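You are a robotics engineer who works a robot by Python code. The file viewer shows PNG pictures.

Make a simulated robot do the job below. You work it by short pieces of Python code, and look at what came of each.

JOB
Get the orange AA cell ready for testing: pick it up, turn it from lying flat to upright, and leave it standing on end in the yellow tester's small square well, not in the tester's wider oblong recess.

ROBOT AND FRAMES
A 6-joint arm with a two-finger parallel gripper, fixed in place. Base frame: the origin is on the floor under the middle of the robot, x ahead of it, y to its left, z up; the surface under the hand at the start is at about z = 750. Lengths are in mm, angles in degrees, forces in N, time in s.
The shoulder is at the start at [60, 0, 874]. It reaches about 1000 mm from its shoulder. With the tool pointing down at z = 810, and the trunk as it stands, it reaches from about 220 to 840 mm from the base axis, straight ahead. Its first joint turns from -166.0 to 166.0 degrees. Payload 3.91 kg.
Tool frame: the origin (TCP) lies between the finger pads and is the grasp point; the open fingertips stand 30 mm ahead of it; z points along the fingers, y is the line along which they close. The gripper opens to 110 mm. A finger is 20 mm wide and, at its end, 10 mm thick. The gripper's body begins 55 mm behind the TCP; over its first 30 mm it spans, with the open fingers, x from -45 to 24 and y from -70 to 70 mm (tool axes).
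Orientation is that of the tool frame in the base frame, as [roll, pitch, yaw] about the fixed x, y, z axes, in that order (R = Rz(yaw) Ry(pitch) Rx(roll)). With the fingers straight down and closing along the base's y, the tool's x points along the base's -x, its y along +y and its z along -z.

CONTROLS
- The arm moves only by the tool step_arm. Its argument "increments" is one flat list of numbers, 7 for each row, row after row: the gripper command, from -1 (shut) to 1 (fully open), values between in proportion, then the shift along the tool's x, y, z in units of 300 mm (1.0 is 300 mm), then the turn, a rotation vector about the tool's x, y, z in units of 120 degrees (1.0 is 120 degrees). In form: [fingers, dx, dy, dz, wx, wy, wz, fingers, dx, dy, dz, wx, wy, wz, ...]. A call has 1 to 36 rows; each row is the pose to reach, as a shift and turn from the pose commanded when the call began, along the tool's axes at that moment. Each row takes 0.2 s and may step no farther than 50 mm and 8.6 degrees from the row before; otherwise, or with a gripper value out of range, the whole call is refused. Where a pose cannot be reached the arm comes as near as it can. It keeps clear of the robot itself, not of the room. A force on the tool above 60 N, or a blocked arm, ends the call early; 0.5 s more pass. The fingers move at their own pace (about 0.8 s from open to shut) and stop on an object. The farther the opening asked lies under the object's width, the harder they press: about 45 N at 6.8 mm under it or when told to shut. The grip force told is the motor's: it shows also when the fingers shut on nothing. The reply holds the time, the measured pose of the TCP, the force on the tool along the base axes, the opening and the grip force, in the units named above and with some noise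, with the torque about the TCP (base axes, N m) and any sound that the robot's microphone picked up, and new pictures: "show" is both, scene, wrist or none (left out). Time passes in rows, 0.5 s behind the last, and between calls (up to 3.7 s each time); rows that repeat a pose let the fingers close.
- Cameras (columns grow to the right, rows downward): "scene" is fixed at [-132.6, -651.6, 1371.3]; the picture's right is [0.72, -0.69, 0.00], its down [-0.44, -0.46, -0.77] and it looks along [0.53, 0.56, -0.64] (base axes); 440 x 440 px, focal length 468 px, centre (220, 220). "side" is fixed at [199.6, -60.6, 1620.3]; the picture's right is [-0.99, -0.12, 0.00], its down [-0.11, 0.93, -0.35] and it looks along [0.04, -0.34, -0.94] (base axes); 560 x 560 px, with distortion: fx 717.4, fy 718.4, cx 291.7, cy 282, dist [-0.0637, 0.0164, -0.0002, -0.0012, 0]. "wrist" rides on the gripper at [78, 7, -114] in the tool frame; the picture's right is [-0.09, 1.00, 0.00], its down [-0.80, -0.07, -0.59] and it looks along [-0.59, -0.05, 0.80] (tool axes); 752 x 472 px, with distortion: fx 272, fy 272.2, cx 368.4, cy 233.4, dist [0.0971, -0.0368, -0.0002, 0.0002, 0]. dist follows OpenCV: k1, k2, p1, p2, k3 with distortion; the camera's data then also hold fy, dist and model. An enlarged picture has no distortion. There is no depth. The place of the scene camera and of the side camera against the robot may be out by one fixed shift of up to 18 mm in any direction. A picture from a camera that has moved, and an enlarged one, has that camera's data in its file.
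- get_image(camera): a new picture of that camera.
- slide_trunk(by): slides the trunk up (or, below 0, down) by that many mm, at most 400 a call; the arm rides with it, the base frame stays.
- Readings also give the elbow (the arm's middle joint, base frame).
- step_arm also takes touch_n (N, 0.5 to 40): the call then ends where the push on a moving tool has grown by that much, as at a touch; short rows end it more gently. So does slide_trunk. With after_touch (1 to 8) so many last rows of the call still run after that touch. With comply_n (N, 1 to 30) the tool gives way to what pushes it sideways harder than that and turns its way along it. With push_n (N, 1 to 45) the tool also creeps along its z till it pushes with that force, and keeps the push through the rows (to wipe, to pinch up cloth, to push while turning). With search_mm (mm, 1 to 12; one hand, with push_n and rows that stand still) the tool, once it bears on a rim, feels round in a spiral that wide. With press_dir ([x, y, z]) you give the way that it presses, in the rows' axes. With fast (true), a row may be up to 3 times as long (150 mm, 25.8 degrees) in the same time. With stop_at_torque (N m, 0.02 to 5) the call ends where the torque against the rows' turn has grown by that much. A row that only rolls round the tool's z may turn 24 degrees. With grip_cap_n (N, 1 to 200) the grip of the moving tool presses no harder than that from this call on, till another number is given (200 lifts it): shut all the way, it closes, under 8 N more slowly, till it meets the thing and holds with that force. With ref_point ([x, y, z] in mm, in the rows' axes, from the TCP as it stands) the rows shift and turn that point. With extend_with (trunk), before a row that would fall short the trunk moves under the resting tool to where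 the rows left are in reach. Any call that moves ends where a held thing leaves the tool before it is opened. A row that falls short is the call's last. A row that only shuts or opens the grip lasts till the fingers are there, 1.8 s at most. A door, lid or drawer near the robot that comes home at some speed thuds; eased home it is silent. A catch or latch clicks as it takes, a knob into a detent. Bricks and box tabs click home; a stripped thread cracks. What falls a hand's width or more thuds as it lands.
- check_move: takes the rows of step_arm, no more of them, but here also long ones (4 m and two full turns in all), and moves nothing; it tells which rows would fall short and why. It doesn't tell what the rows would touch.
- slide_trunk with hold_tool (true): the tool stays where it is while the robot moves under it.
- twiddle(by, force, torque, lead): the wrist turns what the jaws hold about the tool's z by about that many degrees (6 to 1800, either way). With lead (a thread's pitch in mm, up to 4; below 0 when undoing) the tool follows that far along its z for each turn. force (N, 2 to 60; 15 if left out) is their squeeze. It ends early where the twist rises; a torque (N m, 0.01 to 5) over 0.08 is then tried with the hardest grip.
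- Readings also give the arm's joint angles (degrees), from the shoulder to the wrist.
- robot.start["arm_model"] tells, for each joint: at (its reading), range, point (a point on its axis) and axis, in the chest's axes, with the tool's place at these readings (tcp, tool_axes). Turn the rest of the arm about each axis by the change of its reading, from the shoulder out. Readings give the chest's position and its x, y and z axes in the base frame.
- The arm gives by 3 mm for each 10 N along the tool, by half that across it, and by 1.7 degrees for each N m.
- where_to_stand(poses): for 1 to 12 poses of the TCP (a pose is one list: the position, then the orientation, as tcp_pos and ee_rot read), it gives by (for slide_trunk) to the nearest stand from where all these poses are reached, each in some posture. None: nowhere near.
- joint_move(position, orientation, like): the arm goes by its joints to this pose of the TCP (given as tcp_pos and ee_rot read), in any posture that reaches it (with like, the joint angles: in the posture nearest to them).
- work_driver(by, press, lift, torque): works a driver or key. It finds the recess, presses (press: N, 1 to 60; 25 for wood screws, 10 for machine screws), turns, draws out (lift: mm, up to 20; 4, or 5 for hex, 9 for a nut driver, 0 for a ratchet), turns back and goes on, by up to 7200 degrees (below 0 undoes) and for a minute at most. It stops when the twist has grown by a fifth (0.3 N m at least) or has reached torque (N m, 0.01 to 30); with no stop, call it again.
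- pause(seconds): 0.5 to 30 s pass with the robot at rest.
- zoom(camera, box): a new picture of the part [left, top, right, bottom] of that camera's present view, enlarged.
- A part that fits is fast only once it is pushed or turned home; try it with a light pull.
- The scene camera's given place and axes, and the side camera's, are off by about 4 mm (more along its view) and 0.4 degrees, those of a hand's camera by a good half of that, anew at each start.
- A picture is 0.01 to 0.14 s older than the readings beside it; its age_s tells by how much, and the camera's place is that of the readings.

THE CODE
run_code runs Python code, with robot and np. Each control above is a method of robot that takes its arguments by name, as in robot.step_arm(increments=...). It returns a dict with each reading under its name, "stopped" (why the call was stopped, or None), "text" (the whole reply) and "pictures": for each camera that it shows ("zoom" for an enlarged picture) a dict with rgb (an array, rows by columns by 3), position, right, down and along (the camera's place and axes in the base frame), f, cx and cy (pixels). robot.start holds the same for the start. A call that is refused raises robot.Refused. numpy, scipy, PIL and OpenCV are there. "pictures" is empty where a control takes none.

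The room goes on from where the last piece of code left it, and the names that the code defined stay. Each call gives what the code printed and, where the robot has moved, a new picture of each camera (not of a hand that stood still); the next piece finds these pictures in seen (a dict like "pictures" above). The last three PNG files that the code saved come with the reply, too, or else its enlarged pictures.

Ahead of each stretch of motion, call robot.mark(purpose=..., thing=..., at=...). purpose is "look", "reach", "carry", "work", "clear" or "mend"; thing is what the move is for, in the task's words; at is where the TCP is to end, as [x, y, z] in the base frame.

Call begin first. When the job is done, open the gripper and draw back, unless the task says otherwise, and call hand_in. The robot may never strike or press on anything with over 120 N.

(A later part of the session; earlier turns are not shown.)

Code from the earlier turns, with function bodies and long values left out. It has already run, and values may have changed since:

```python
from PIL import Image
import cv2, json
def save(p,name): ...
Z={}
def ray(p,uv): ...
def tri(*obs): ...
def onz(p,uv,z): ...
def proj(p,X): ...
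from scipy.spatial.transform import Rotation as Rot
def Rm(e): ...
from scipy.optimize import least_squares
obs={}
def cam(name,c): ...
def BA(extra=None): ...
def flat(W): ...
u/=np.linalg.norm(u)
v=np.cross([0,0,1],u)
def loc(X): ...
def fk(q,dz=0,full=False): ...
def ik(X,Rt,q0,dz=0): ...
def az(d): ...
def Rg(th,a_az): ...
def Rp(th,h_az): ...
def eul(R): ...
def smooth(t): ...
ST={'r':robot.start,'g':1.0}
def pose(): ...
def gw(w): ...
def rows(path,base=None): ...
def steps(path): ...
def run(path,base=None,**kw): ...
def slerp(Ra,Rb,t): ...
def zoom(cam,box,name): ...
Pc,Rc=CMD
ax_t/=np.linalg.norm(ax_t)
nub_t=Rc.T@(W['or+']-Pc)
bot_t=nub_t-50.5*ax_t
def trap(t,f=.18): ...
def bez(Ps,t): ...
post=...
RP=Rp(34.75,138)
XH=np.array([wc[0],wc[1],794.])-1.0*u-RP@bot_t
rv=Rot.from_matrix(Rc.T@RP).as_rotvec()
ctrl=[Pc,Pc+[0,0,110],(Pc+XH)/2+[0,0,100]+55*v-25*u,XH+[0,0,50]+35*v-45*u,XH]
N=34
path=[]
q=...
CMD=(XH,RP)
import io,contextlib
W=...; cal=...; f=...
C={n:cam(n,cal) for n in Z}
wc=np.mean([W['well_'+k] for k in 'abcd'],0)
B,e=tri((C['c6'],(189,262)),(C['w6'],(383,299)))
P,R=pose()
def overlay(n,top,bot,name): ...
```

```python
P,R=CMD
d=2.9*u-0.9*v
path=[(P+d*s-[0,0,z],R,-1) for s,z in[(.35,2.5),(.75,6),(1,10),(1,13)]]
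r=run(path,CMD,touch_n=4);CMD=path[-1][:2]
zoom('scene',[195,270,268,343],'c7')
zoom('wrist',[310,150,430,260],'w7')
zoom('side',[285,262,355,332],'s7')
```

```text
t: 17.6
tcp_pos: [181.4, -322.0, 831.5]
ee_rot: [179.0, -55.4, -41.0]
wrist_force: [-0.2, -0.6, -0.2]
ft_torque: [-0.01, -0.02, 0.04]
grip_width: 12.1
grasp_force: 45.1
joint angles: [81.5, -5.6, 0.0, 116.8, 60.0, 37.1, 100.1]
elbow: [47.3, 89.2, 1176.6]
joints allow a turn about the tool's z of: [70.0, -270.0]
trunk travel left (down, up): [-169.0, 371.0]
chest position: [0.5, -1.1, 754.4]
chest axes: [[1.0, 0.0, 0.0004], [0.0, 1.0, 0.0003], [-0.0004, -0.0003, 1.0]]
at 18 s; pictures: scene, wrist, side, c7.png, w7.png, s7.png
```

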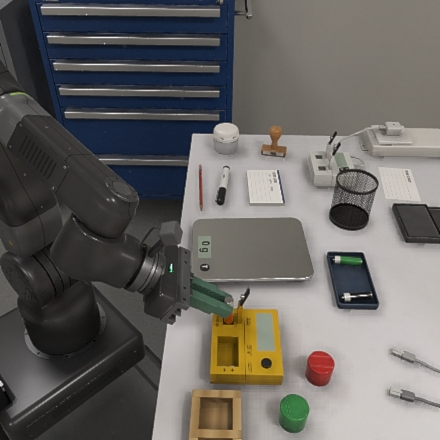

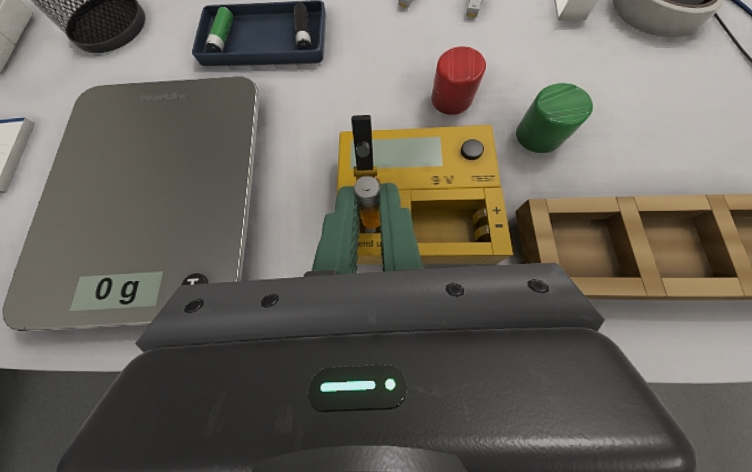

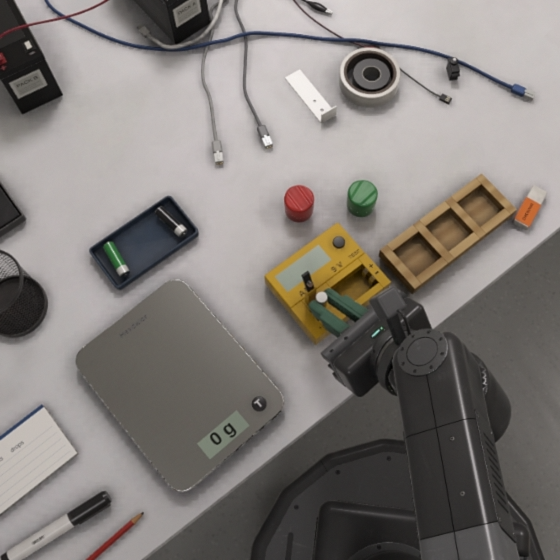

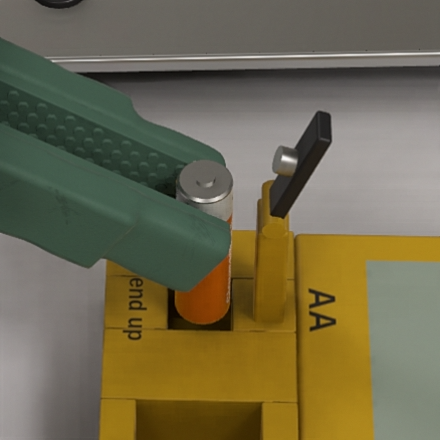

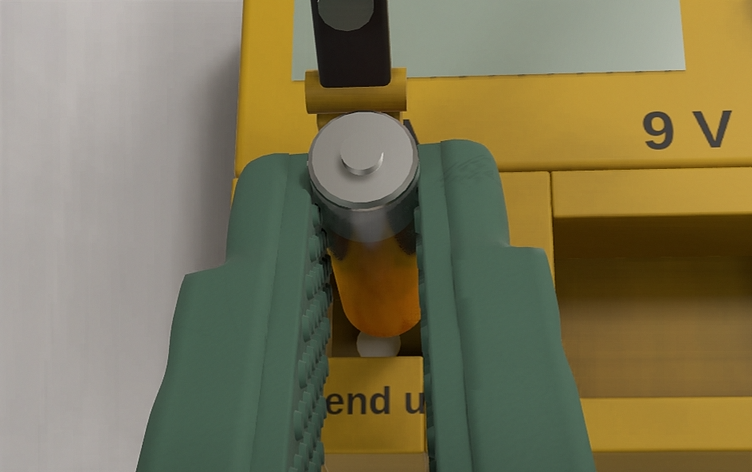

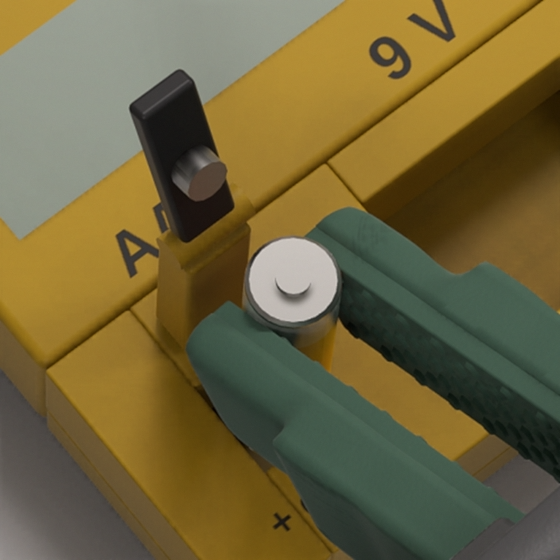

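```python
C={n:cam(n,cal) for n in Z}
n6,e6=tri((C['c6'],(191,129)),(C['s6'],(296.5,277)))
def shift(n1,n2,c,h=20):
    g=lambda n:cv2.cvtColor(np.asarray(Z[n]['rgb']).astype(np.uint8),cv2.COLOR_RGB2GRAY)
    t=g(n1)[c[1]-h:c[1]+h,c[0]-h:c[0]+h];m=cv2.matchTemplate(g(n2),t,cv2.TM_CCOEFF_NORMED);_,s,_,l=cv2.minMaxLoc(m)
    x,y=l;dx=.5*(m[y,x-1]-m[y,x+1])/(m[y,x-1]-2*m[y,x]+m[y,x+1]);dy=.5*(m[y-1,x]-m[y+1,x])/(m[y-1,x]-2*m[y,x]+m[y+1,x])
    return np.array([x+dx+h-c[0],y+dy+h-c[1]]),s
dc=shift('c6','c7',(191,135));ds=shift('s6','s7',(296,279),40);print(dc,ds)
n7,e7=tri((C['c7'],np.array((191,129))+dc[0]),(C['s7'],np.array((296.5,277))+ds[0]))
print(loc(n6),e6,loc(n7),e7,'bottom',loc(B+n7-n6))
# the hand's shift from the hand camera
def f(t):
    p=dict(C['w6']);p['position']=p['position']+t
    return np.concatenate([proj(p,W[k])-(proj(C['w6'],W[k])-np.array(a_))-b_ for k,a_,b_ in[('disc',(396,350),(379,344)),('stud',(374,45),(346,7)),('ob1',(561,233),(553,217))]])
s=least_squares(f,np.zeros(3));print(s.x,s.fun,loc(B+s.x))
```

```text
(array([13.83, 44.61], dtype=float32), 0.9493318200111389) (array([-3.8,  2. ], dtype=float32), 0.9706764817237854)
[ -3.12   1.01 846.17] [0.06 0.06] [  0.43  -1.61 832.65] [0.08 0.08] bottom [  0.77  -1.71 781.72]
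[  0.54  -4.2  -13.56] [-0.94 -0.83  0.33 -0.11  0.44  0.93] [  0.6   -1.63 781.67]
at 18 s; pictures: none, as the robot has not moved
```

```python
def where(tag):
    zoom('scene',[195,270,268,343],'c'+tag);zoom('side',[285,262,355,332],'s'+tag);zoom('wrist',[310,150,430,260],'w'+tag)
    dc=shift('c6','c'+tag,(191,135));ds=shift('s6','s'+tag,(296,279),40)
    n,e=tri((cam('c'+tag,cal),np.array((191,129))+dc[0]),(cam('s'+tag,cal),np.array((296.5,277))+ds[0]))
    print('nub',loc(n),e,'bottom',loc(B+n-n6),dc[1],ds[1]);return loc(B+n-n6)
P,R=CMD
d=-0.6*u+1.65*v
path=[(P+d-[0,0,1.0],R,-1)]
r=run(path,CMD,touch_n=3);CMD=path[-1][:2]
b=where('8')
```

```text
t: 18.3
tcp_pos: [184.1, -319.3, 831.1]
ee_rot: [179.0, -55.4, -40.9]
wrist_force: [-0.1, 0.0, -0.4]
ft_torque: [0.05, -0.01, 0.01]
grip_width: 12.1
grasp_force: 45.0
joint angles: [81.0, -5.8, 0.0, 117.1, 60.0, 36.6, 100.3]
elbow: [45.3, 92.5, 1176.6]
joints allow a turn about the tool's z of: [70.0, -270.0]
trunk travel left (down, up): [-169.0, 371.0]
chest position: [0.5, -1.0, 754.4]
chest axes: [[1.0, 0.0, 0.0004], [0.0, 1.0, 0.0003], [-0.0004, -0.0003, 1.0]]
nub [ -0.28   0.99 831.82] [0.08 0.08] bottom [  0.05   0.9  780.89] 0.9575287699699402 0.9614162445068359
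at 18 s; pictures: scene, wrist, side, c8.png, s8.png, w8.png
```

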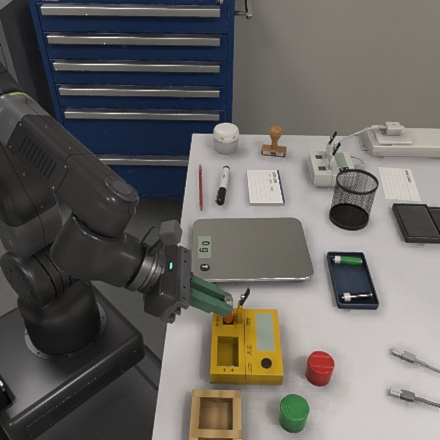

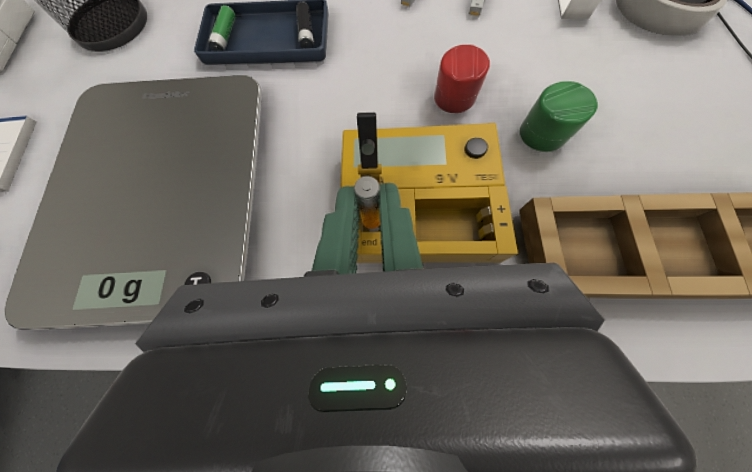

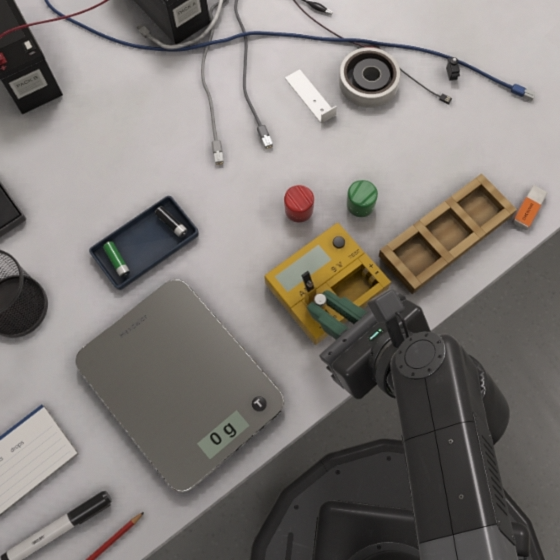

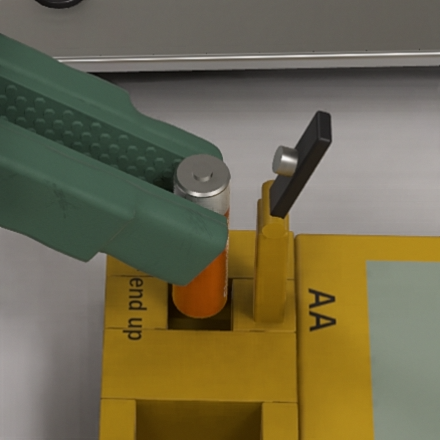

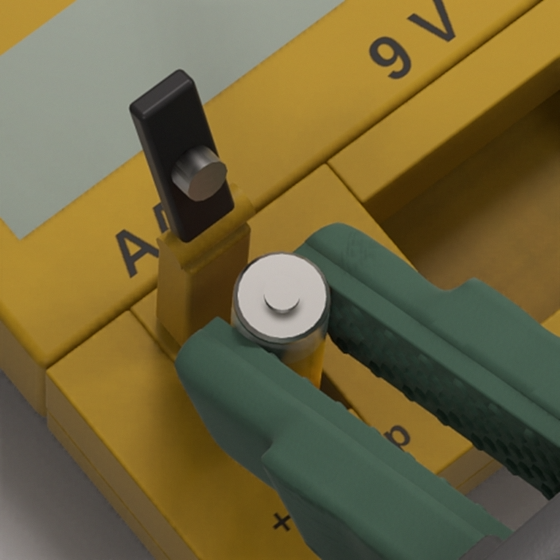

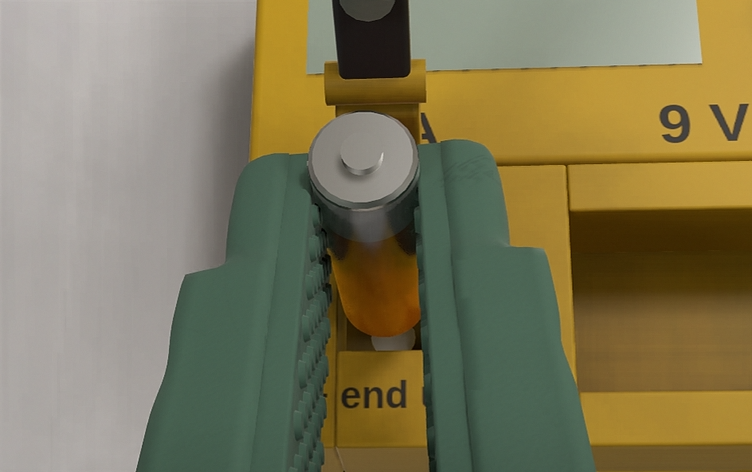

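```python
P,R=CMD
path=[(P-0.3*v-[0,0,z],R,-1) for z in(1.2,2.5,4.5,7.5,10.5,13,14.8,16,17,17.8,18.5,19.2)]
r=run(path,CMD,touch_n=3)
b=where('9')
```

```text
t: 20.9
tcp_pos: [183.7, -318.7, 811.7]
ee_rot: [179.0, -55.4, -41.0]
wrist_force: [1.0, -0.7, -0.1]
ft_torque: [0.0, 0.02, 0.02]
grip_width: 12.1
grasp_force: 45.0
joint angles: [82.8, -3.3, 0.0, 118.6, 65.2, 36.2, 93.1]
elbow: [51.1, 74.4, 1181.4]
joints allow a turn about the tool's z of: [80.0, -260.0]
trunk travel left (down, up): [-169.0, 371.0]
chest position: [0.5, -1.1, 754.4]
chest axes: [[1.0, 0.0, 0.0004], [0.0, 1.0, 0.0004], [-0.0004, -0.0004, 1.0]]
nub [ -0.93   0.18 812.92] [0.11 0.11] bottom [ -0.59   0.09 761.99] 0.9423283934593201 0.8988927602767944
at 21 s; pictures: scene, wrist, side, c9.png, s9.png, w9.png
```

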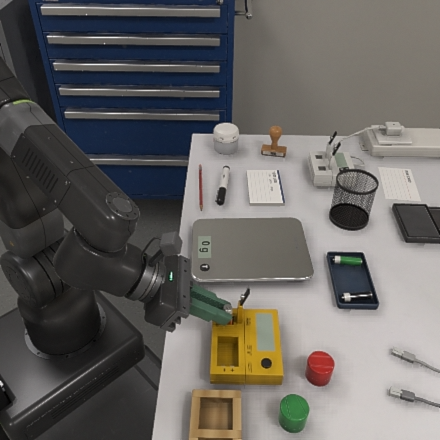

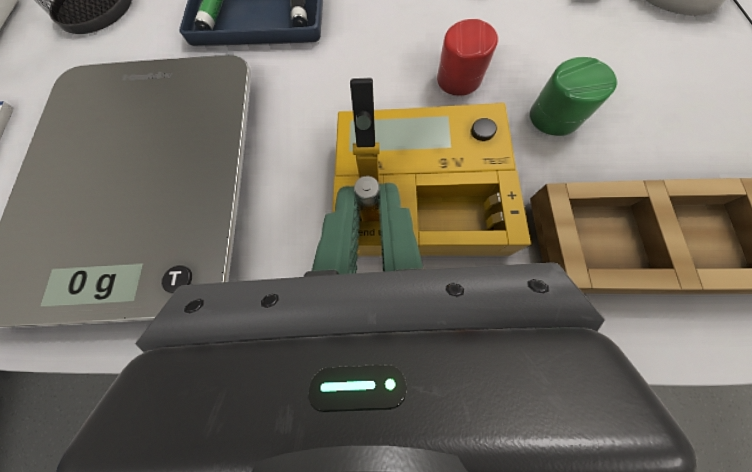

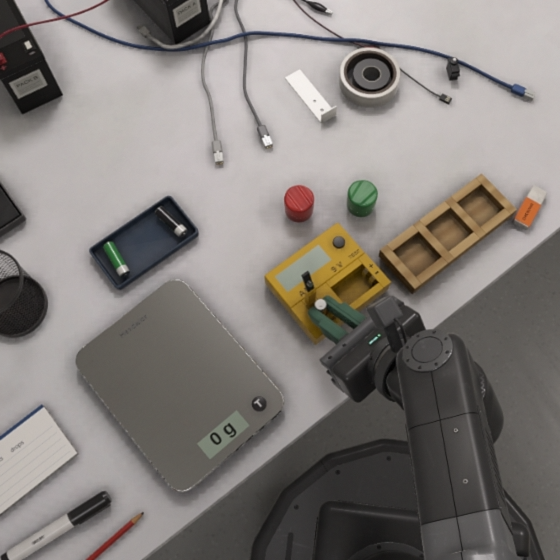

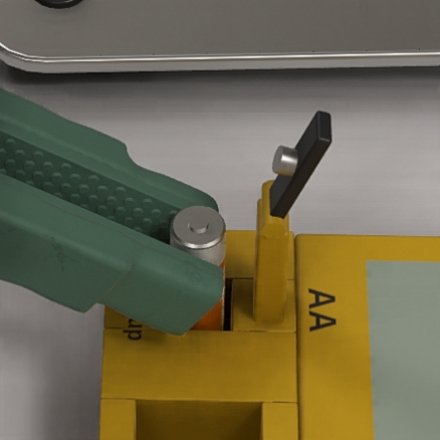

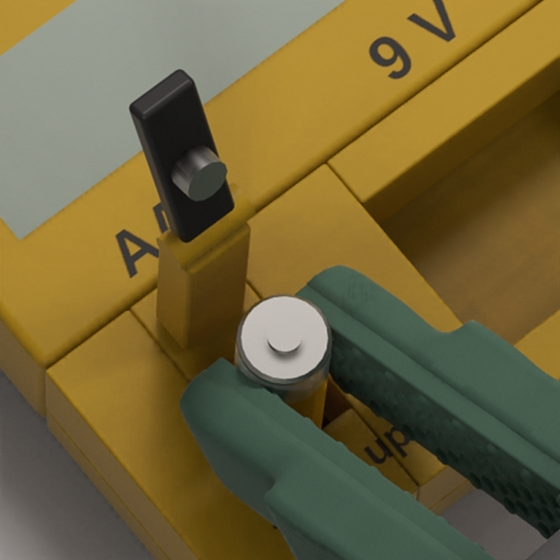

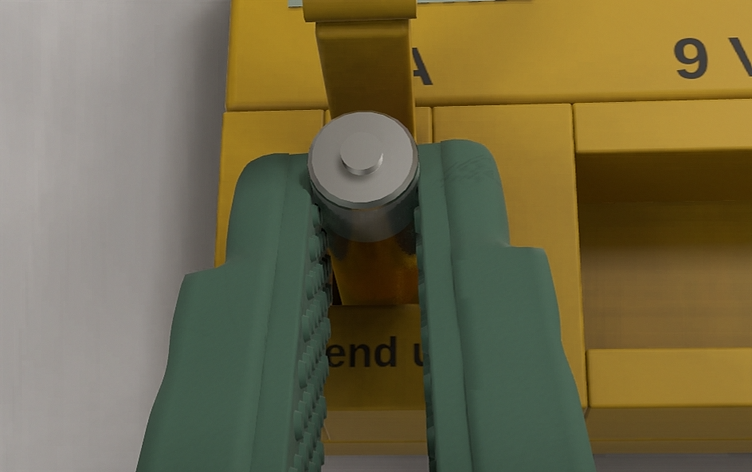

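```python
CMD=path[-1][:2];P,R=CMD
path=[(P+0.4*u*min(1,z/1.2)-[0,0,z],R,-1) for z in(.6,1.2,1.8,2.4,3.0)]
r=run(path,CMD,touch_n=2.5)
b=where('10')
```

```text
t: 22.0
tcp_pos: [184.2, -318.5, 811.6]
ee_rot: [178.9, -55.4, -40.9]
wrist_force: [-0.7, -0.6, 0.8]
ft_torque: [-0.03, -0.01, -0.01]
grip_width: 12.1
grasp_force: 44.9
joint angles: [82.6, -3.3, 0.0, 118.7, 65.2, 36.0, 93.1]
elbow: [50.1, 73.8, 1184.0]
joints allow a turn about the tool's z of: [80.0, -260.0]
trunk travel left (down, up): [-169.0, 371.0]
chest position: [0.4, -1.1, 754.4]
chest axes: [[1.0, 0.0, 0.0005], [0.0, 1.0, 0.0003], [-0.0005, -0.0003, 1.0]]
stopped in row 3: the force on the tool changed by as much as was asked; the commanded pose now lies on the row's line, as far along as the tool got
nub [ -0.74   0.68 812.87] [0.07 0.07] bottom [ -0.41   0.59 761.94] 0.9631232023239136 0.9040902853012085
at 22 s; pictures: scene, wrist, side, c10.png, s10.png, w10.png
```

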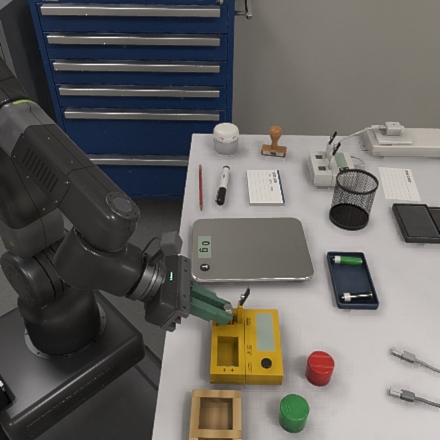

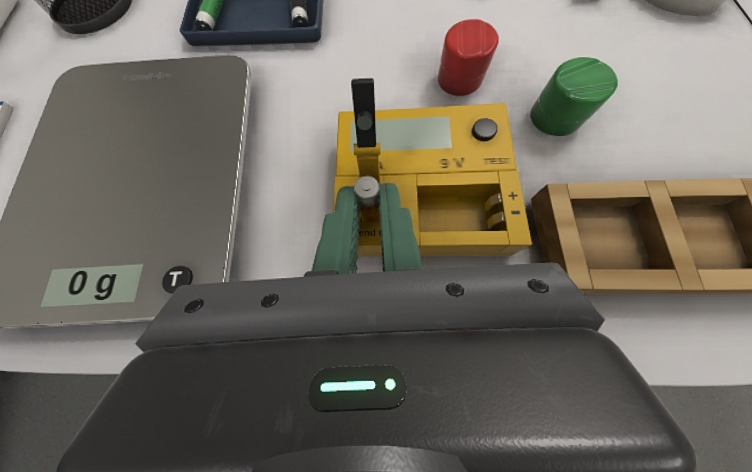

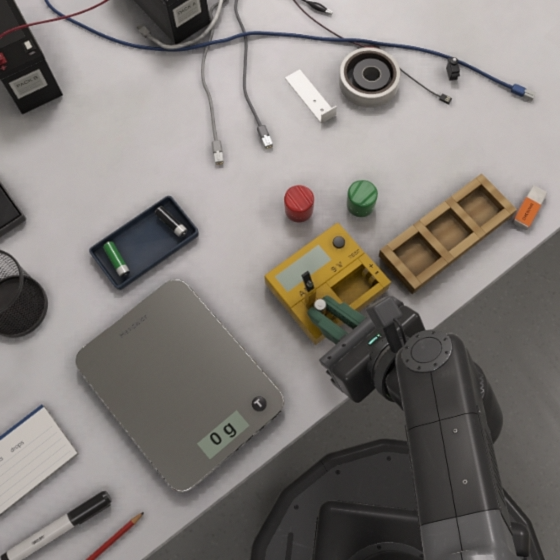

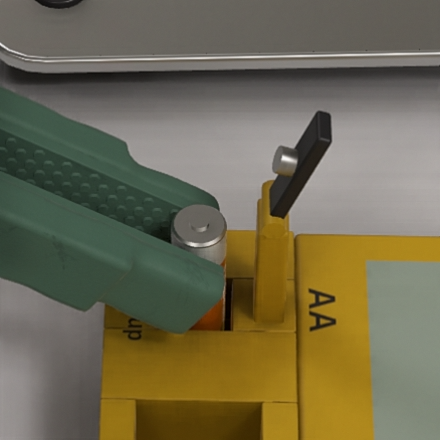

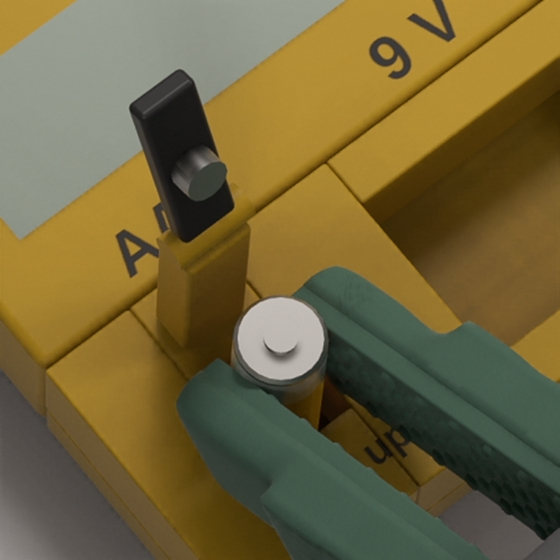

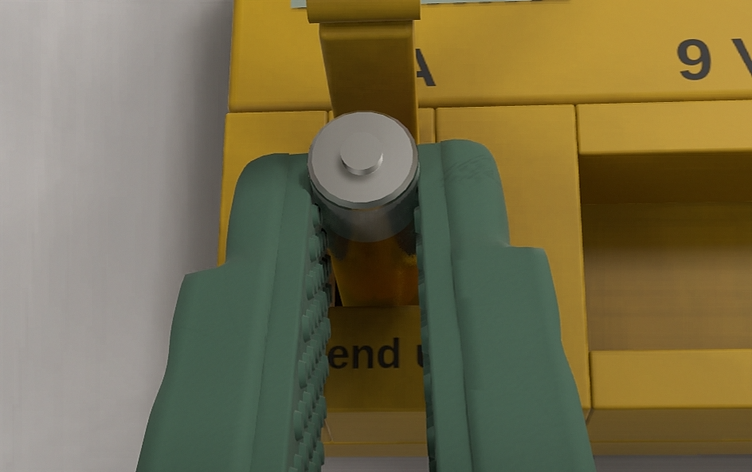

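```python
P,R=pose()
XE=P-45*u+[0,0,95]
path=[(bez([P,P-25*u+[0,0,25],XE],smooth(i/8)),R,gw(40)+(1-gw(40))*max(0,(i-2)/6)) for i in range(1,9)]
inc=rows(path,(P,R));ck=robot.check_move(increments=inc);print(ck['text'])
if 'every row' in ck['text']:
    robot.mark(purpose='clear',thing='orange AA cell',at=[float(x) for x in XE])
    r=robot.step_arm(increments=[gw(40),0,0,0,0,0,0]);print(r['grip_width'],r['stopped'])
    if r['grip_width']>30:
        r=robot.step_arm(increments=inc);ST['r']=r;print(r['text'])
b=where('11')
zoom('wrist',[290,130,490,280],'w11')
```

```text
every row is in reach
40.0 None
t: 24.9
tcp_pos: [151.4, -286.9, 907.9]
ee_rot: [179.5, -55.4, -41.6]
wrist_force: [-0.6, -0.7, -0.5]
ft_torque: [-0.03, 0.05, 0.01]
grip_width: 109.9
grasp_force: 0.2
joint angles: [86.2, -18.1, 0.0, 112.3, 47.5, 50.7, 116.3]
elbow: [48.7, 182.8, 1147.1]
joints allow a turn about the tool's z of: [50.0, -290.0]
trunk travel left (down, up): [-169.0, 371.0]
chest position: [0.4, -0.7, 754.4]
chest axes: [[1.0, 0.0, 0.0005], [0.0, 1.0, -0.0001], [-0.0005, 0.0001, 1.0]]
nub [ 16.44  13.3  861.26] [28.17 28.17] bottom [ 16.78  13.21 810.33] 0.6168848276138306 0.8653798699378967
at 25 s; pictures: scene, wrist, side, c11.png, s11.png, w11.png
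```

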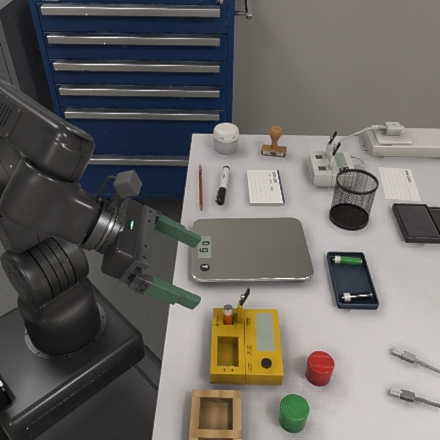

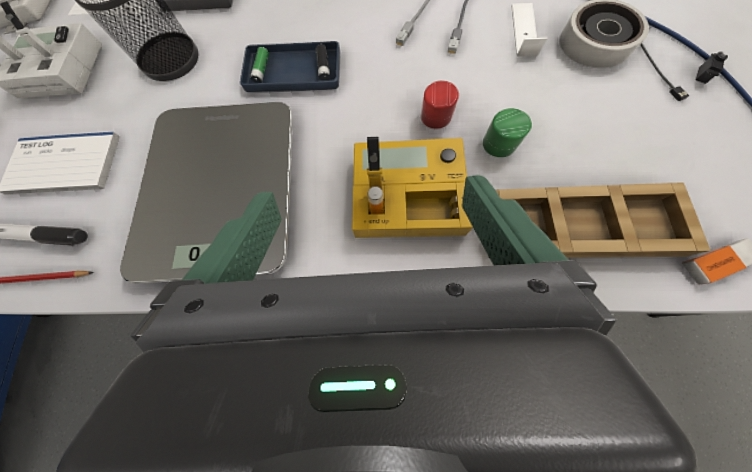

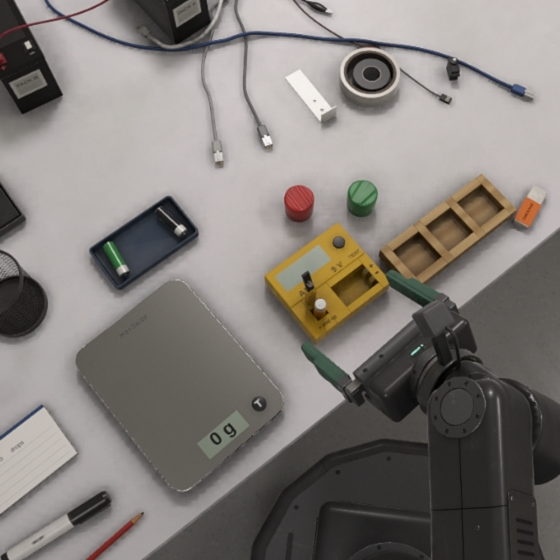

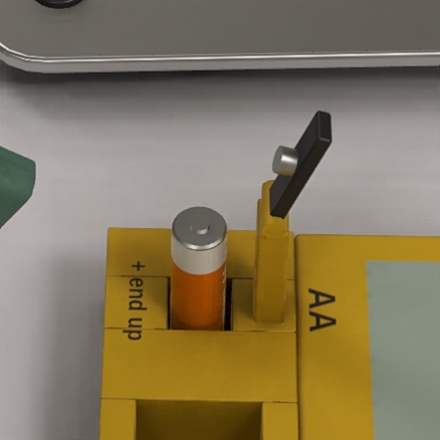

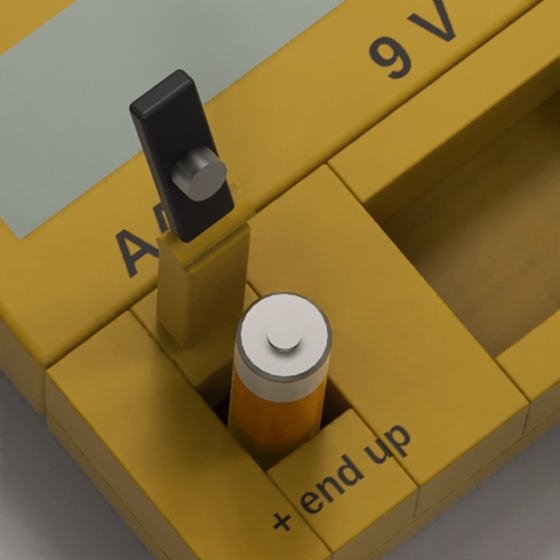

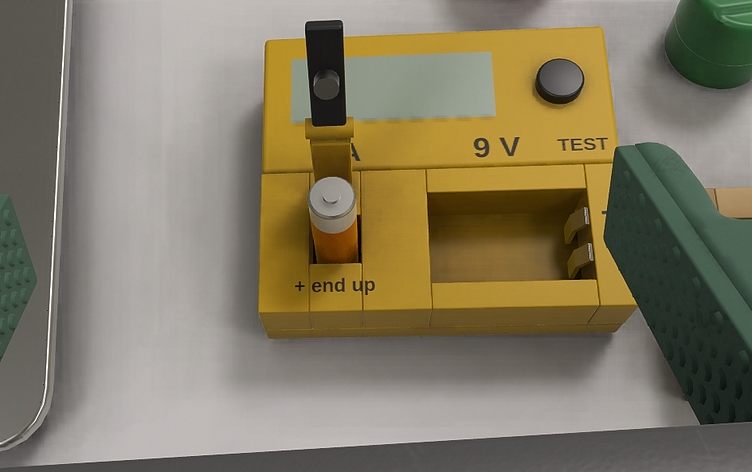

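Request:
hand_in()

```text
Handed in.
```

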